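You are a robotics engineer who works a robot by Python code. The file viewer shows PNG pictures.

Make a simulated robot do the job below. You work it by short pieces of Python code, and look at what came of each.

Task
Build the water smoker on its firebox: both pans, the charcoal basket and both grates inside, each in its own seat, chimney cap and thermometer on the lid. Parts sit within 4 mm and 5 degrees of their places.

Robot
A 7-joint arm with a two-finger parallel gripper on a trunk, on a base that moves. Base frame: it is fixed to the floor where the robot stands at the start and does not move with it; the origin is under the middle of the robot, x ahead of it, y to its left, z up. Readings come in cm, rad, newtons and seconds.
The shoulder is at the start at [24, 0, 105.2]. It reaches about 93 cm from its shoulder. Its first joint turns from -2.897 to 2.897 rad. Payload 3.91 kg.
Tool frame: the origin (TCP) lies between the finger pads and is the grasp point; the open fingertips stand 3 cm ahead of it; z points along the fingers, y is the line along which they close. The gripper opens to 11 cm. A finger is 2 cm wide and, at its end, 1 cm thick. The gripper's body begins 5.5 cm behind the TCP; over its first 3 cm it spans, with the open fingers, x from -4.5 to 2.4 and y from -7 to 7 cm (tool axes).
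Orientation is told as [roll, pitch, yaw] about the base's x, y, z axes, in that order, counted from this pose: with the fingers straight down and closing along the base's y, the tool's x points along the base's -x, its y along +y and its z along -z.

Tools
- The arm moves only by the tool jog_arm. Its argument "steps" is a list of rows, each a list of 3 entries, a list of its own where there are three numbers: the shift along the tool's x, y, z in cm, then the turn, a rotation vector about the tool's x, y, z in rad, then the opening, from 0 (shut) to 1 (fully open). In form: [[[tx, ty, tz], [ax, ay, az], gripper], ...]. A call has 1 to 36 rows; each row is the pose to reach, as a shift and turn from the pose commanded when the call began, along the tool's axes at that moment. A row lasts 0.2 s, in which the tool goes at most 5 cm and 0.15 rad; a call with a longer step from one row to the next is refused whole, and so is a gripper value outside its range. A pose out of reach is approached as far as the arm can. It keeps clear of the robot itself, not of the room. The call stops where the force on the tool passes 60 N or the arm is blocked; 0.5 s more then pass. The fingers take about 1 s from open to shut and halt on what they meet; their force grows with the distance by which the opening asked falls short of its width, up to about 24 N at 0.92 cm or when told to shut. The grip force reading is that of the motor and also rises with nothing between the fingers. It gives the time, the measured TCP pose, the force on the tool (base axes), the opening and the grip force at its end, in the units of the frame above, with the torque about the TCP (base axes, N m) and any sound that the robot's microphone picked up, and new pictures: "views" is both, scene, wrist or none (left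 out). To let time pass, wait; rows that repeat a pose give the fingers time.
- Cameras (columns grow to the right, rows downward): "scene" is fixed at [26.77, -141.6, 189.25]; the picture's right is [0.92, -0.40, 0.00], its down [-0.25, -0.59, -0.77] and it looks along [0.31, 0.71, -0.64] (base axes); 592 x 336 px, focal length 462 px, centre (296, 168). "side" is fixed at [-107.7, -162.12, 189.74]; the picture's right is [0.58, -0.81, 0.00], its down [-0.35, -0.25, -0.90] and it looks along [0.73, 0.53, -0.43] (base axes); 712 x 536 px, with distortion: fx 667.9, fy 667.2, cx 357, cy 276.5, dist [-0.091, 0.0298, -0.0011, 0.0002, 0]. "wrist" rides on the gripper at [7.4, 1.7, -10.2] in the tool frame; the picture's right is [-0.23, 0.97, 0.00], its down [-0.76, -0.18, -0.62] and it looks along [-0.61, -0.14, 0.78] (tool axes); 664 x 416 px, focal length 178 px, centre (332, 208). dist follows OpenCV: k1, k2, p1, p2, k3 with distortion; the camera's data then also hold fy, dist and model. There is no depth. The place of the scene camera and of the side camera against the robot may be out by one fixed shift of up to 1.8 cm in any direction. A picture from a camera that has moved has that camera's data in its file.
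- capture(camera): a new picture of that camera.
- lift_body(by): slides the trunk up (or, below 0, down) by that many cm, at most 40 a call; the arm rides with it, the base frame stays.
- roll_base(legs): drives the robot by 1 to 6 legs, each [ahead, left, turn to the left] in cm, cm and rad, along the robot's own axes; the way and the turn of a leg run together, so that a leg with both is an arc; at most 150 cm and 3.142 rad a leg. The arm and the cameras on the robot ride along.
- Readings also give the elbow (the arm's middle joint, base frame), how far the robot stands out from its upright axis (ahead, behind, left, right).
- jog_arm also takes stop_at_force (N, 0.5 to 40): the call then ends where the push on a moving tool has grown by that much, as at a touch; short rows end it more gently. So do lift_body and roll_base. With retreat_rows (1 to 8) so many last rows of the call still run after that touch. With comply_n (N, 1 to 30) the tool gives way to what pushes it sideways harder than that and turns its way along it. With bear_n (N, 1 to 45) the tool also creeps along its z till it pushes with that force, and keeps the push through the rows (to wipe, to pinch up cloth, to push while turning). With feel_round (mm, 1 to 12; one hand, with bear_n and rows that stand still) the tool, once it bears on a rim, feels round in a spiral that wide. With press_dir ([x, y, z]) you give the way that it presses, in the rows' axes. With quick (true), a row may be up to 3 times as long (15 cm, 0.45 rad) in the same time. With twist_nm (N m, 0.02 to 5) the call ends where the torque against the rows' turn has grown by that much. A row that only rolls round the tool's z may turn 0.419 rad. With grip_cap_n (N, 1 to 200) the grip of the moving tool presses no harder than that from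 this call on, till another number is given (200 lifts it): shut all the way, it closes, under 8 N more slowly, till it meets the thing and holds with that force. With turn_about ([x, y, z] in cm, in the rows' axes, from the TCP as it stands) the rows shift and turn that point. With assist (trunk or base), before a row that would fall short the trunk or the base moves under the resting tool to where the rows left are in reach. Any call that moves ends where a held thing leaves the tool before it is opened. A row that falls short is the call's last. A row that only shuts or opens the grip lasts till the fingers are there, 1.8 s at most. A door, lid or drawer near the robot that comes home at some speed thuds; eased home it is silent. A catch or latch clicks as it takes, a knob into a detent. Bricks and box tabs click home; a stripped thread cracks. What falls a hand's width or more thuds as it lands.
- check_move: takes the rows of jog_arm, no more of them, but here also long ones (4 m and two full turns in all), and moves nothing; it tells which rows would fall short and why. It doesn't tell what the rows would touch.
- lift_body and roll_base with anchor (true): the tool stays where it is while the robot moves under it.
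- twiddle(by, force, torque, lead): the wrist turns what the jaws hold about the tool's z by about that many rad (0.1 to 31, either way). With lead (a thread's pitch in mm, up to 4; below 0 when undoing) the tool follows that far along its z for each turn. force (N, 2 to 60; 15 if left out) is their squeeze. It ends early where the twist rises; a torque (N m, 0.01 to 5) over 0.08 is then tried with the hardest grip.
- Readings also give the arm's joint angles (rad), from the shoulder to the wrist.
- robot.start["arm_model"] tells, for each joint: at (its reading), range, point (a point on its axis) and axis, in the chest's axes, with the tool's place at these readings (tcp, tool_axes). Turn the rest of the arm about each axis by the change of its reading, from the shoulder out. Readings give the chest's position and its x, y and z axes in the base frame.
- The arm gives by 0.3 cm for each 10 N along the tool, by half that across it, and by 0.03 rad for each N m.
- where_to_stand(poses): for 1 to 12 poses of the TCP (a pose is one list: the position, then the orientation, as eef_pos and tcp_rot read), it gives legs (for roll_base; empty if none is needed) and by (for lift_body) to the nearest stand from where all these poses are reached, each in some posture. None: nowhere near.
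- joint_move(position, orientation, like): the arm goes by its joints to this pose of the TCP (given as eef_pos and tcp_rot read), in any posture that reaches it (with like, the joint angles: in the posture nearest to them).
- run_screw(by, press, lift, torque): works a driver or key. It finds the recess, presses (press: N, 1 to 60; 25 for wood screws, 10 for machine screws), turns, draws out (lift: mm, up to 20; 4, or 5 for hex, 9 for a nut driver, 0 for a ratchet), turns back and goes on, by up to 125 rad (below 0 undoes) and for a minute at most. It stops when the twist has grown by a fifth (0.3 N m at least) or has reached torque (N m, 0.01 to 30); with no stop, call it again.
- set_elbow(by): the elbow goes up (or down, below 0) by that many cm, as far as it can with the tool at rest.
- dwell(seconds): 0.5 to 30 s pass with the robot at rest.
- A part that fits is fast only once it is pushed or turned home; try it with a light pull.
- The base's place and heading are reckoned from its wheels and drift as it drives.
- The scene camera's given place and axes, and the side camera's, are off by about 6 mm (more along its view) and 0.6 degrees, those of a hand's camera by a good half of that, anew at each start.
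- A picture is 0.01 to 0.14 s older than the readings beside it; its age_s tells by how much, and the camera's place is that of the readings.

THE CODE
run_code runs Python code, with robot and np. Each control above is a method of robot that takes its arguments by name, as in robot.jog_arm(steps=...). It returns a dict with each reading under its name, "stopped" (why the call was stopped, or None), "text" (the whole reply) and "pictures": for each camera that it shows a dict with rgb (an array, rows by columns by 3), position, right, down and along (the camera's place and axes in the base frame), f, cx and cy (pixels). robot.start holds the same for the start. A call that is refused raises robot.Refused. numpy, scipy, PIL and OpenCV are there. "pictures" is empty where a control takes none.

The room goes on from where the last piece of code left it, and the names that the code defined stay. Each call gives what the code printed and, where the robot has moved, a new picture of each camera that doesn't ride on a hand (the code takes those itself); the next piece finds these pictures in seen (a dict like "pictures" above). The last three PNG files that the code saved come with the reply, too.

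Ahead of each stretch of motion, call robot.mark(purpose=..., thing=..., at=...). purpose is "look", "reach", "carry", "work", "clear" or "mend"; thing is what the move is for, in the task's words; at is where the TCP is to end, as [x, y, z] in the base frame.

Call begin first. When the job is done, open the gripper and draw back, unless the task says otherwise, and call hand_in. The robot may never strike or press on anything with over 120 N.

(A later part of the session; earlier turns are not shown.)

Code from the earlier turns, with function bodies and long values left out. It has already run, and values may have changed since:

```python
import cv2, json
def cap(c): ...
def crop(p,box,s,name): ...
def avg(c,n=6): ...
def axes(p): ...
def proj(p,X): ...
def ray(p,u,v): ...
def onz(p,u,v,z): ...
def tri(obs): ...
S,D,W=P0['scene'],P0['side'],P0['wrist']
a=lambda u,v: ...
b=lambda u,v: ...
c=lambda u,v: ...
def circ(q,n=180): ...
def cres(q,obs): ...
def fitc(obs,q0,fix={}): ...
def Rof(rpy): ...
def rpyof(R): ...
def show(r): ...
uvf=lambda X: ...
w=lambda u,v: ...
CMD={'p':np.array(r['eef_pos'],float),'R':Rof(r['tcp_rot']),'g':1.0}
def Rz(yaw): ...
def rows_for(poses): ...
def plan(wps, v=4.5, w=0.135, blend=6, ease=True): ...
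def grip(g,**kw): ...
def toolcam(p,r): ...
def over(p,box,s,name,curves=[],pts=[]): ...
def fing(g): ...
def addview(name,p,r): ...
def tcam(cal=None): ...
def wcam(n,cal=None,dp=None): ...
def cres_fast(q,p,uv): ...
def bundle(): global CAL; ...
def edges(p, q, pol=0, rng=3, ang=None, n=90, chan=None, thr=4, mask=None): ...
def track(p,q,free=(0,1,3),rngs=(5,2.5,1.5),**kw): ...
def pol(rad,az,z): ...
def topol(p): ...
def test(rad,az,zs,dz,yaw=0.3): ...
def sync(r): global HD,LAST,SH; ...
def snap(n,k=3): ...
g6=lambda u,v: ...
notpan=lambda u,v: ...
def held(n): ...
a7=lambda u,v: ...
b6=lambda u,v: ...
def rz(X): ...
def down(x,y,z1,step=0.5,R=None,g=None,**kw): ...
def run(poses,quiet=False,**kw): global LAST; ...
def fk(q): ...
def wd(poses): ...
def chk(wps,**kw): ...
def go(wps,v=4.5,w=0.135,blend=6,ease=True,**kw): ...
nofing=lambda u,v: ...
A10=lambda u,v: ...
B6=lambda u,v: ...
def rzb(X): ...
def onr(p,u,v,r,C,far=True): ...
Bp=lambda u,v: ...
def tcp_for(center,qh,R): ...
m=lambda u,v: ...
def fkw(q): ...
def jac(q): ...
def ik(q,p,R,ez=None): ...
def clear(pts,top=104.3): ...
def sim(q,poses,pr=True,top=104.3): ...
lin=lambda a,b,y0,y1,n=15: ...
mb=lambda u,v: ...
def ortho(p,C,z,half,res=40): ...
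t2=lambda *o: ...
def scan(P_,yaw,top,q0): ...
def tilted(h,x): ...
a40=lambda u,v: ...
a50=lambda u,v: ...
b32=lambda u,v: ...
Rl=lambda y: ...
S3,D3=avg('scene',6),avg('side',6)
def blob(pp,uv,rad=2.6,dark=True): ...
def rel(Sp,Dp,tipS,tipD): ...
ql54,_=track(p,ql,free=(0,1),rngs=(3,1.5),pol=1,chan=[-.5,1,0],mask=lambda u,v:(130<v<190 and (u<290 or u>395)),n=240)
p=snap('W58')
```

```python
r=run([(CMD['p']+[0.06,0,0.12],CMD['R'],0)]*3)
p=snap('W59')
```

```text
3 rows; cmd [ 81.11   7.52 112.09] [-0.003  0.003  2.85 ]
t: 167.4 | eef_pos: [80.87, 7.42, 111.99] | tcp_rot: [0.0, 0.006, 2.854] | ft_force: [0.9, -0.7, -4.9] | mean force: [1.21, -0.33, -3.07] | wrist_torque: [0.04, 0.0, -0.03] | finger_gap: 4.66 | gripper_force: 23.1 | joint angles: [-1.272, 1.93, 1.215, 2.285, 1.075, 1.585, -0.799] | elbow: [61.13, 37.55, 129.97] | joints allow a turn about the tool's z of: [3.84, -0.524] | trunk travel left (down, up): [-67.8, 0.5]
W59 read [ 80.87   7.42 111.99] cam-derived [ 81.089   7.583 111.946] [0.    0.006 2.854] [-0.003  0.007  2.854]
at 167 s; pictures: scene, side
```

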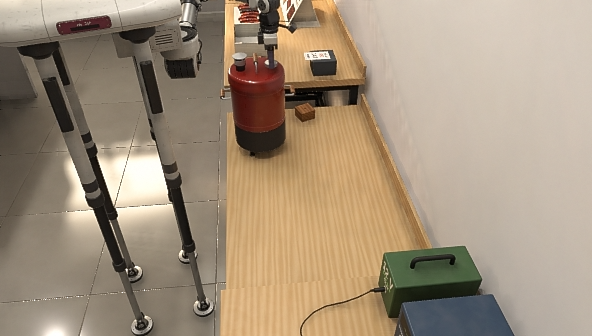

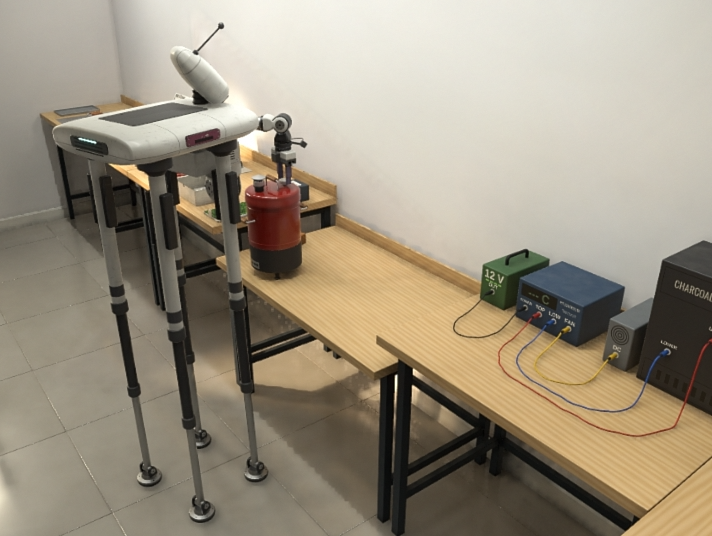

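```python
E=[81,-6,124]
robot.mark(purpose='clear',thing='thermometer',at=E)
wp=[([*CMD['p'][:2],121],2.8,.75),(E,2.6,1.0)]
assert chk(wp,blend=4)
grip(0.6,quiet=True)
r=go(wp,blend=4)
p=snap('W60'); crop(p,(0,0,664,416),2,'b.png')
S5,D5=avg('scene',6),avg('side',6)
crop(S5,(210,40,330,170),8,'a.png'); crop(D5,(225,160,325,290),8,'c.png')
```

```text
7 every row is in reach wrist dist 37.4 45.3
7 every row is in reach wrist dist 37.4 45.3
7 rows; cmd [ 81.  -6. 124.] [0.  0.  2.6]
t: 170.3 | eef_pos: [80.82, -5.95, 124.12] | tcp_rot: [0.0, -0.002, 2.603] | ft_force: [-0.3, 0.0, 0.5] | wrist_torque: [0.01, 0.03, 0.01] | finger_gap: 10.99 | gripper_force: 0.0 | joint angles: [-0.824, 2.061, 1.049, 1.993, 0.897, 1.78, -0.845] | elbow: [72.02, 27.75, 134.85] | joints allow a turn about the tool's z of: [4.014, -2.094] | trunk travel left (down, up): [-67.8, 0.5]
W60 read [ 80.82  -5.95 124.12] cam-derived [ 80.959  -5.959 123.919] [ 0.    -0.002  2.603] [ 0.002 -0.     2.603]
at 170 s; pictures: scene, side, b.png, a.png, c.png
```

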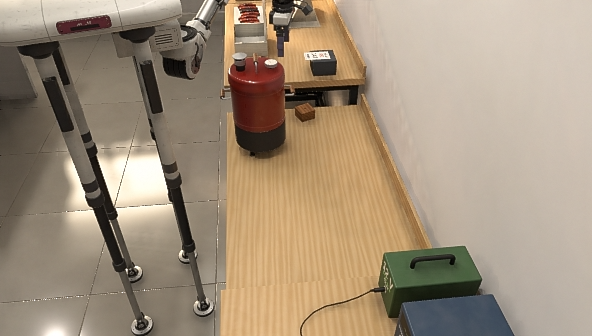

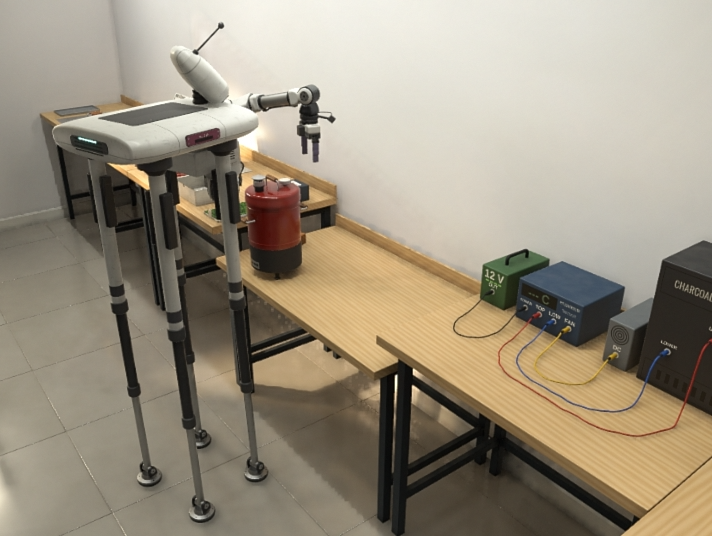

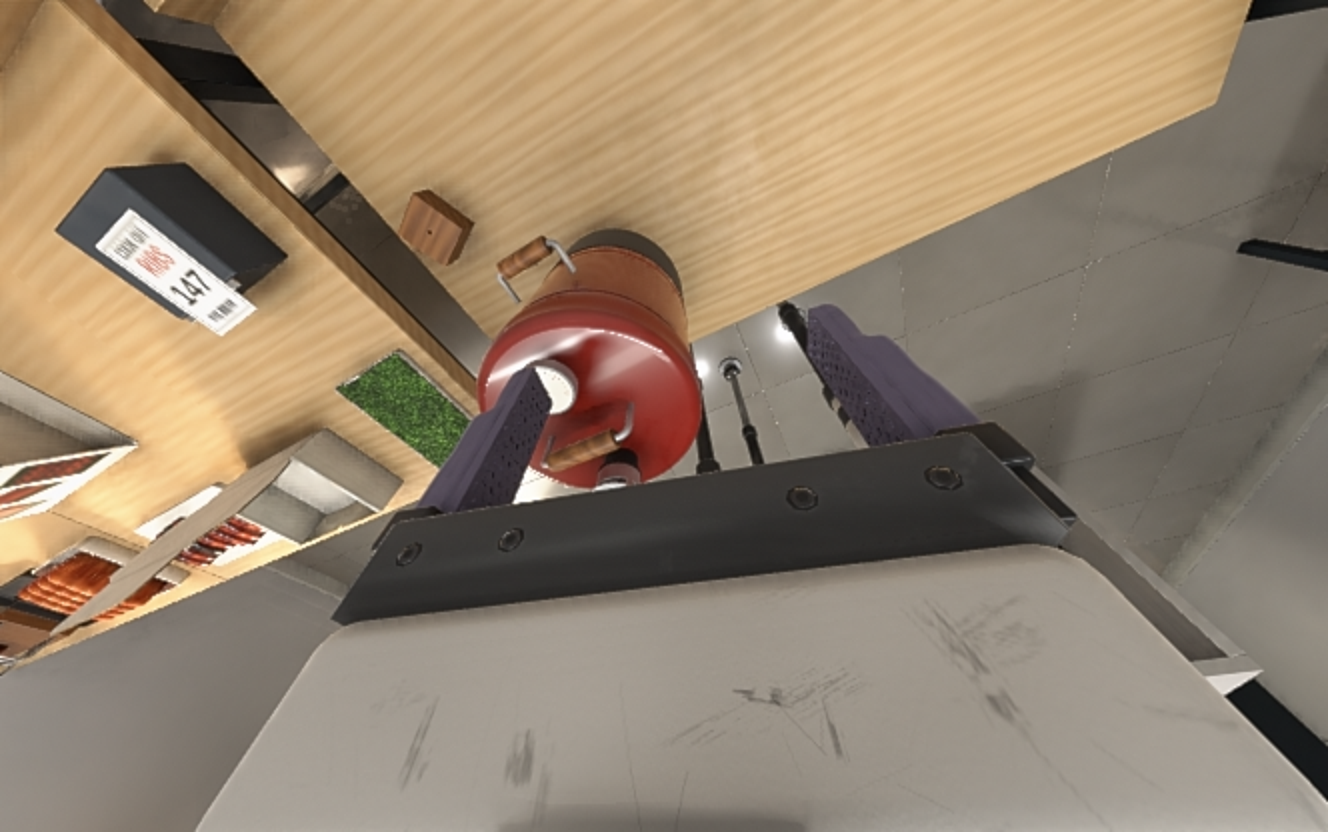

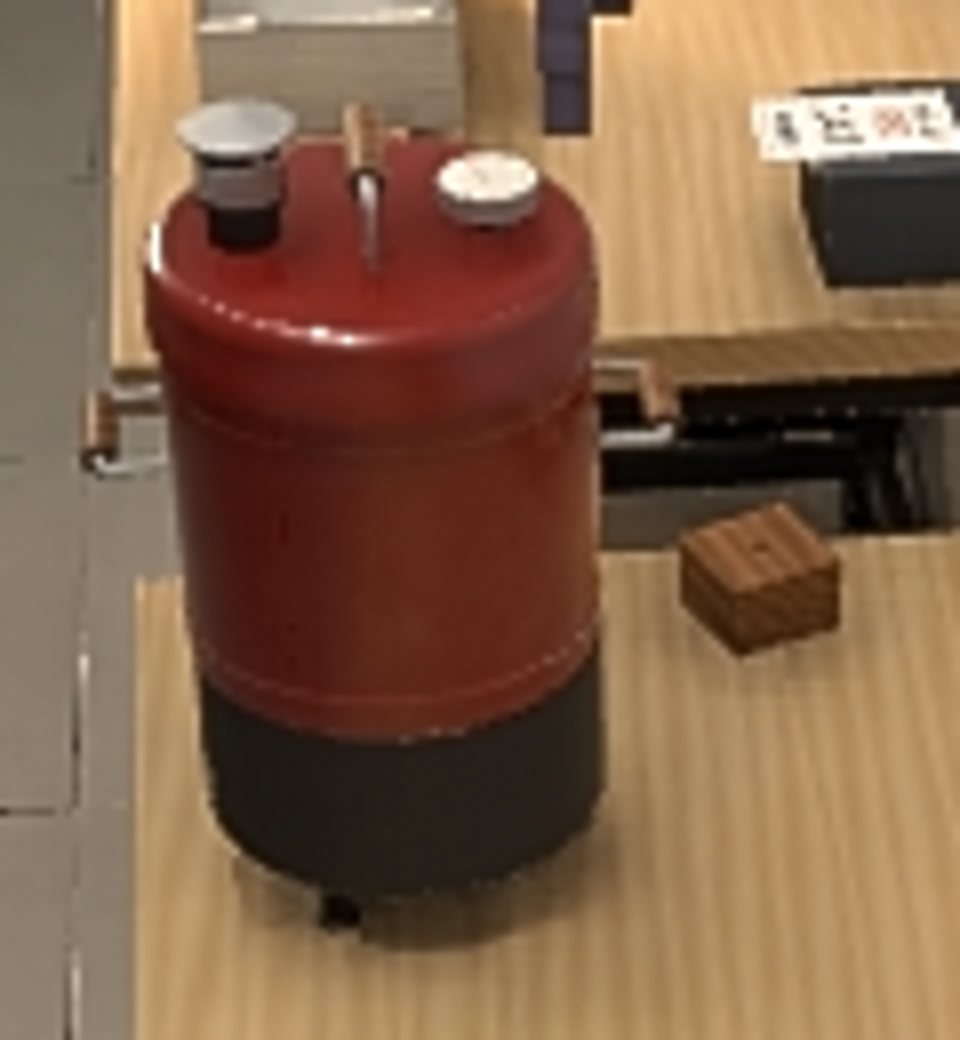

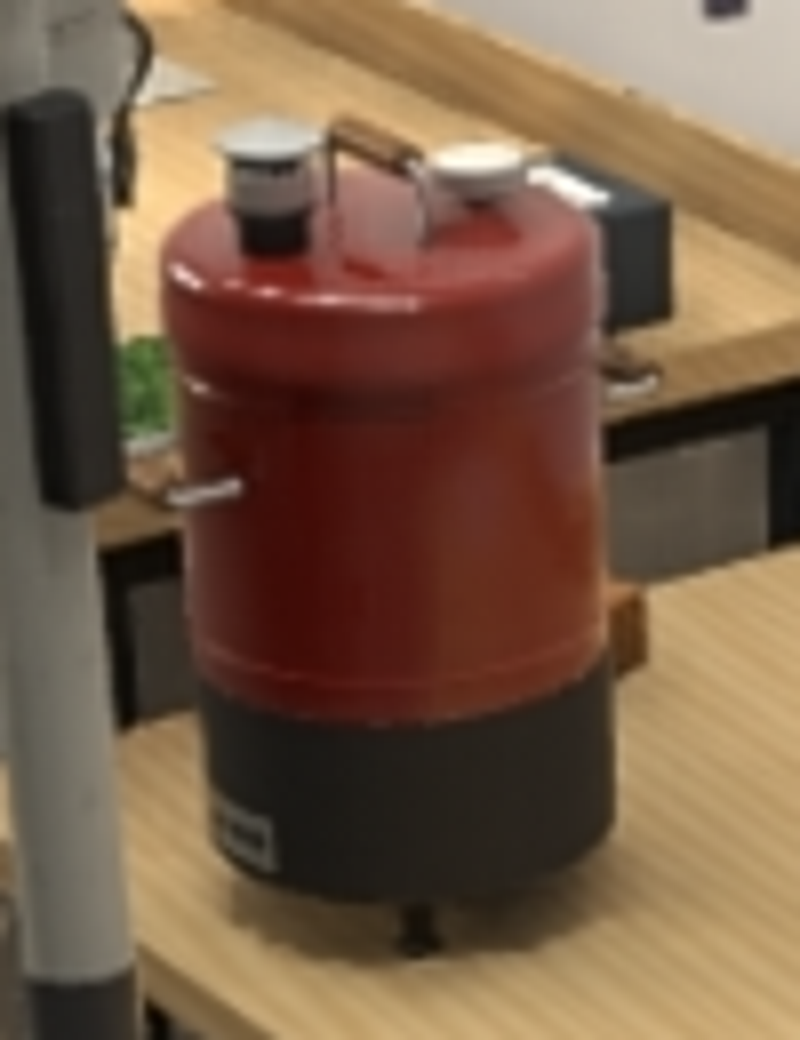

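```python
def shift(A,B,box):
    x0,y0,x1,y1=box; a_=A['rgb'][y0:y1,x0:x1].astype('f4').mean(2); b_=B['rgb'][y0:y1,x0:x1].astype('f4').mean(2)
    c_,Mx=cv2.findTransformECC(a_,b_,np.eye(2,3,dtype='f4'),cv2.MOTION_TRANSLATION,(3,100,1e-6),None,3); return round(c_,3),Mx[:,2]
print('cap/lid',shift(S3,S5,(228,50,262,85)),shift(D3,D5,(244,172,274,205)))
print('body handle',shift(S3,S5,(284,83,298,99)),shift(D3,D5,(242,214,260,228)))
print('firebox vs start',shift(S,S5,(232,138,290,162)),shift(D,D5,(247,262,304,284)))
ql60,_=track(p,ql54,free=(0,1),rngs=(3,1.5),pol=1,chan=[-.5,1,0],mask=lambda u,v:(185<v<200 and u<250) or (190<v<232 and u>325),n=240); print(ql60-ql54)
```

```text
cap/lid (0.999, array([-0.022,  0.02 ], dtype=float32)) (0.999, array([ 0.026, -0.023], dtype=float32))
body handle (0.998, array([-0.008, -0.011], dtype=float32)) (0.994, array([-0.051, -0.001], dtype=float32))
firebox vs start (0.984, array([-0.217, -0.39 ], dtype=float32)) (0.977, array([-0.322, -0.443], dtype=float32))
 track [ 75.643   8.677 106.736  10.677] 38 / 47 rms 0.32
[ 0.162 -0.569  0.     0.   ]
at 170 s; pictures: none, as the robot has not moved
```

Request:
hand_in()

```text
Handed in.
```

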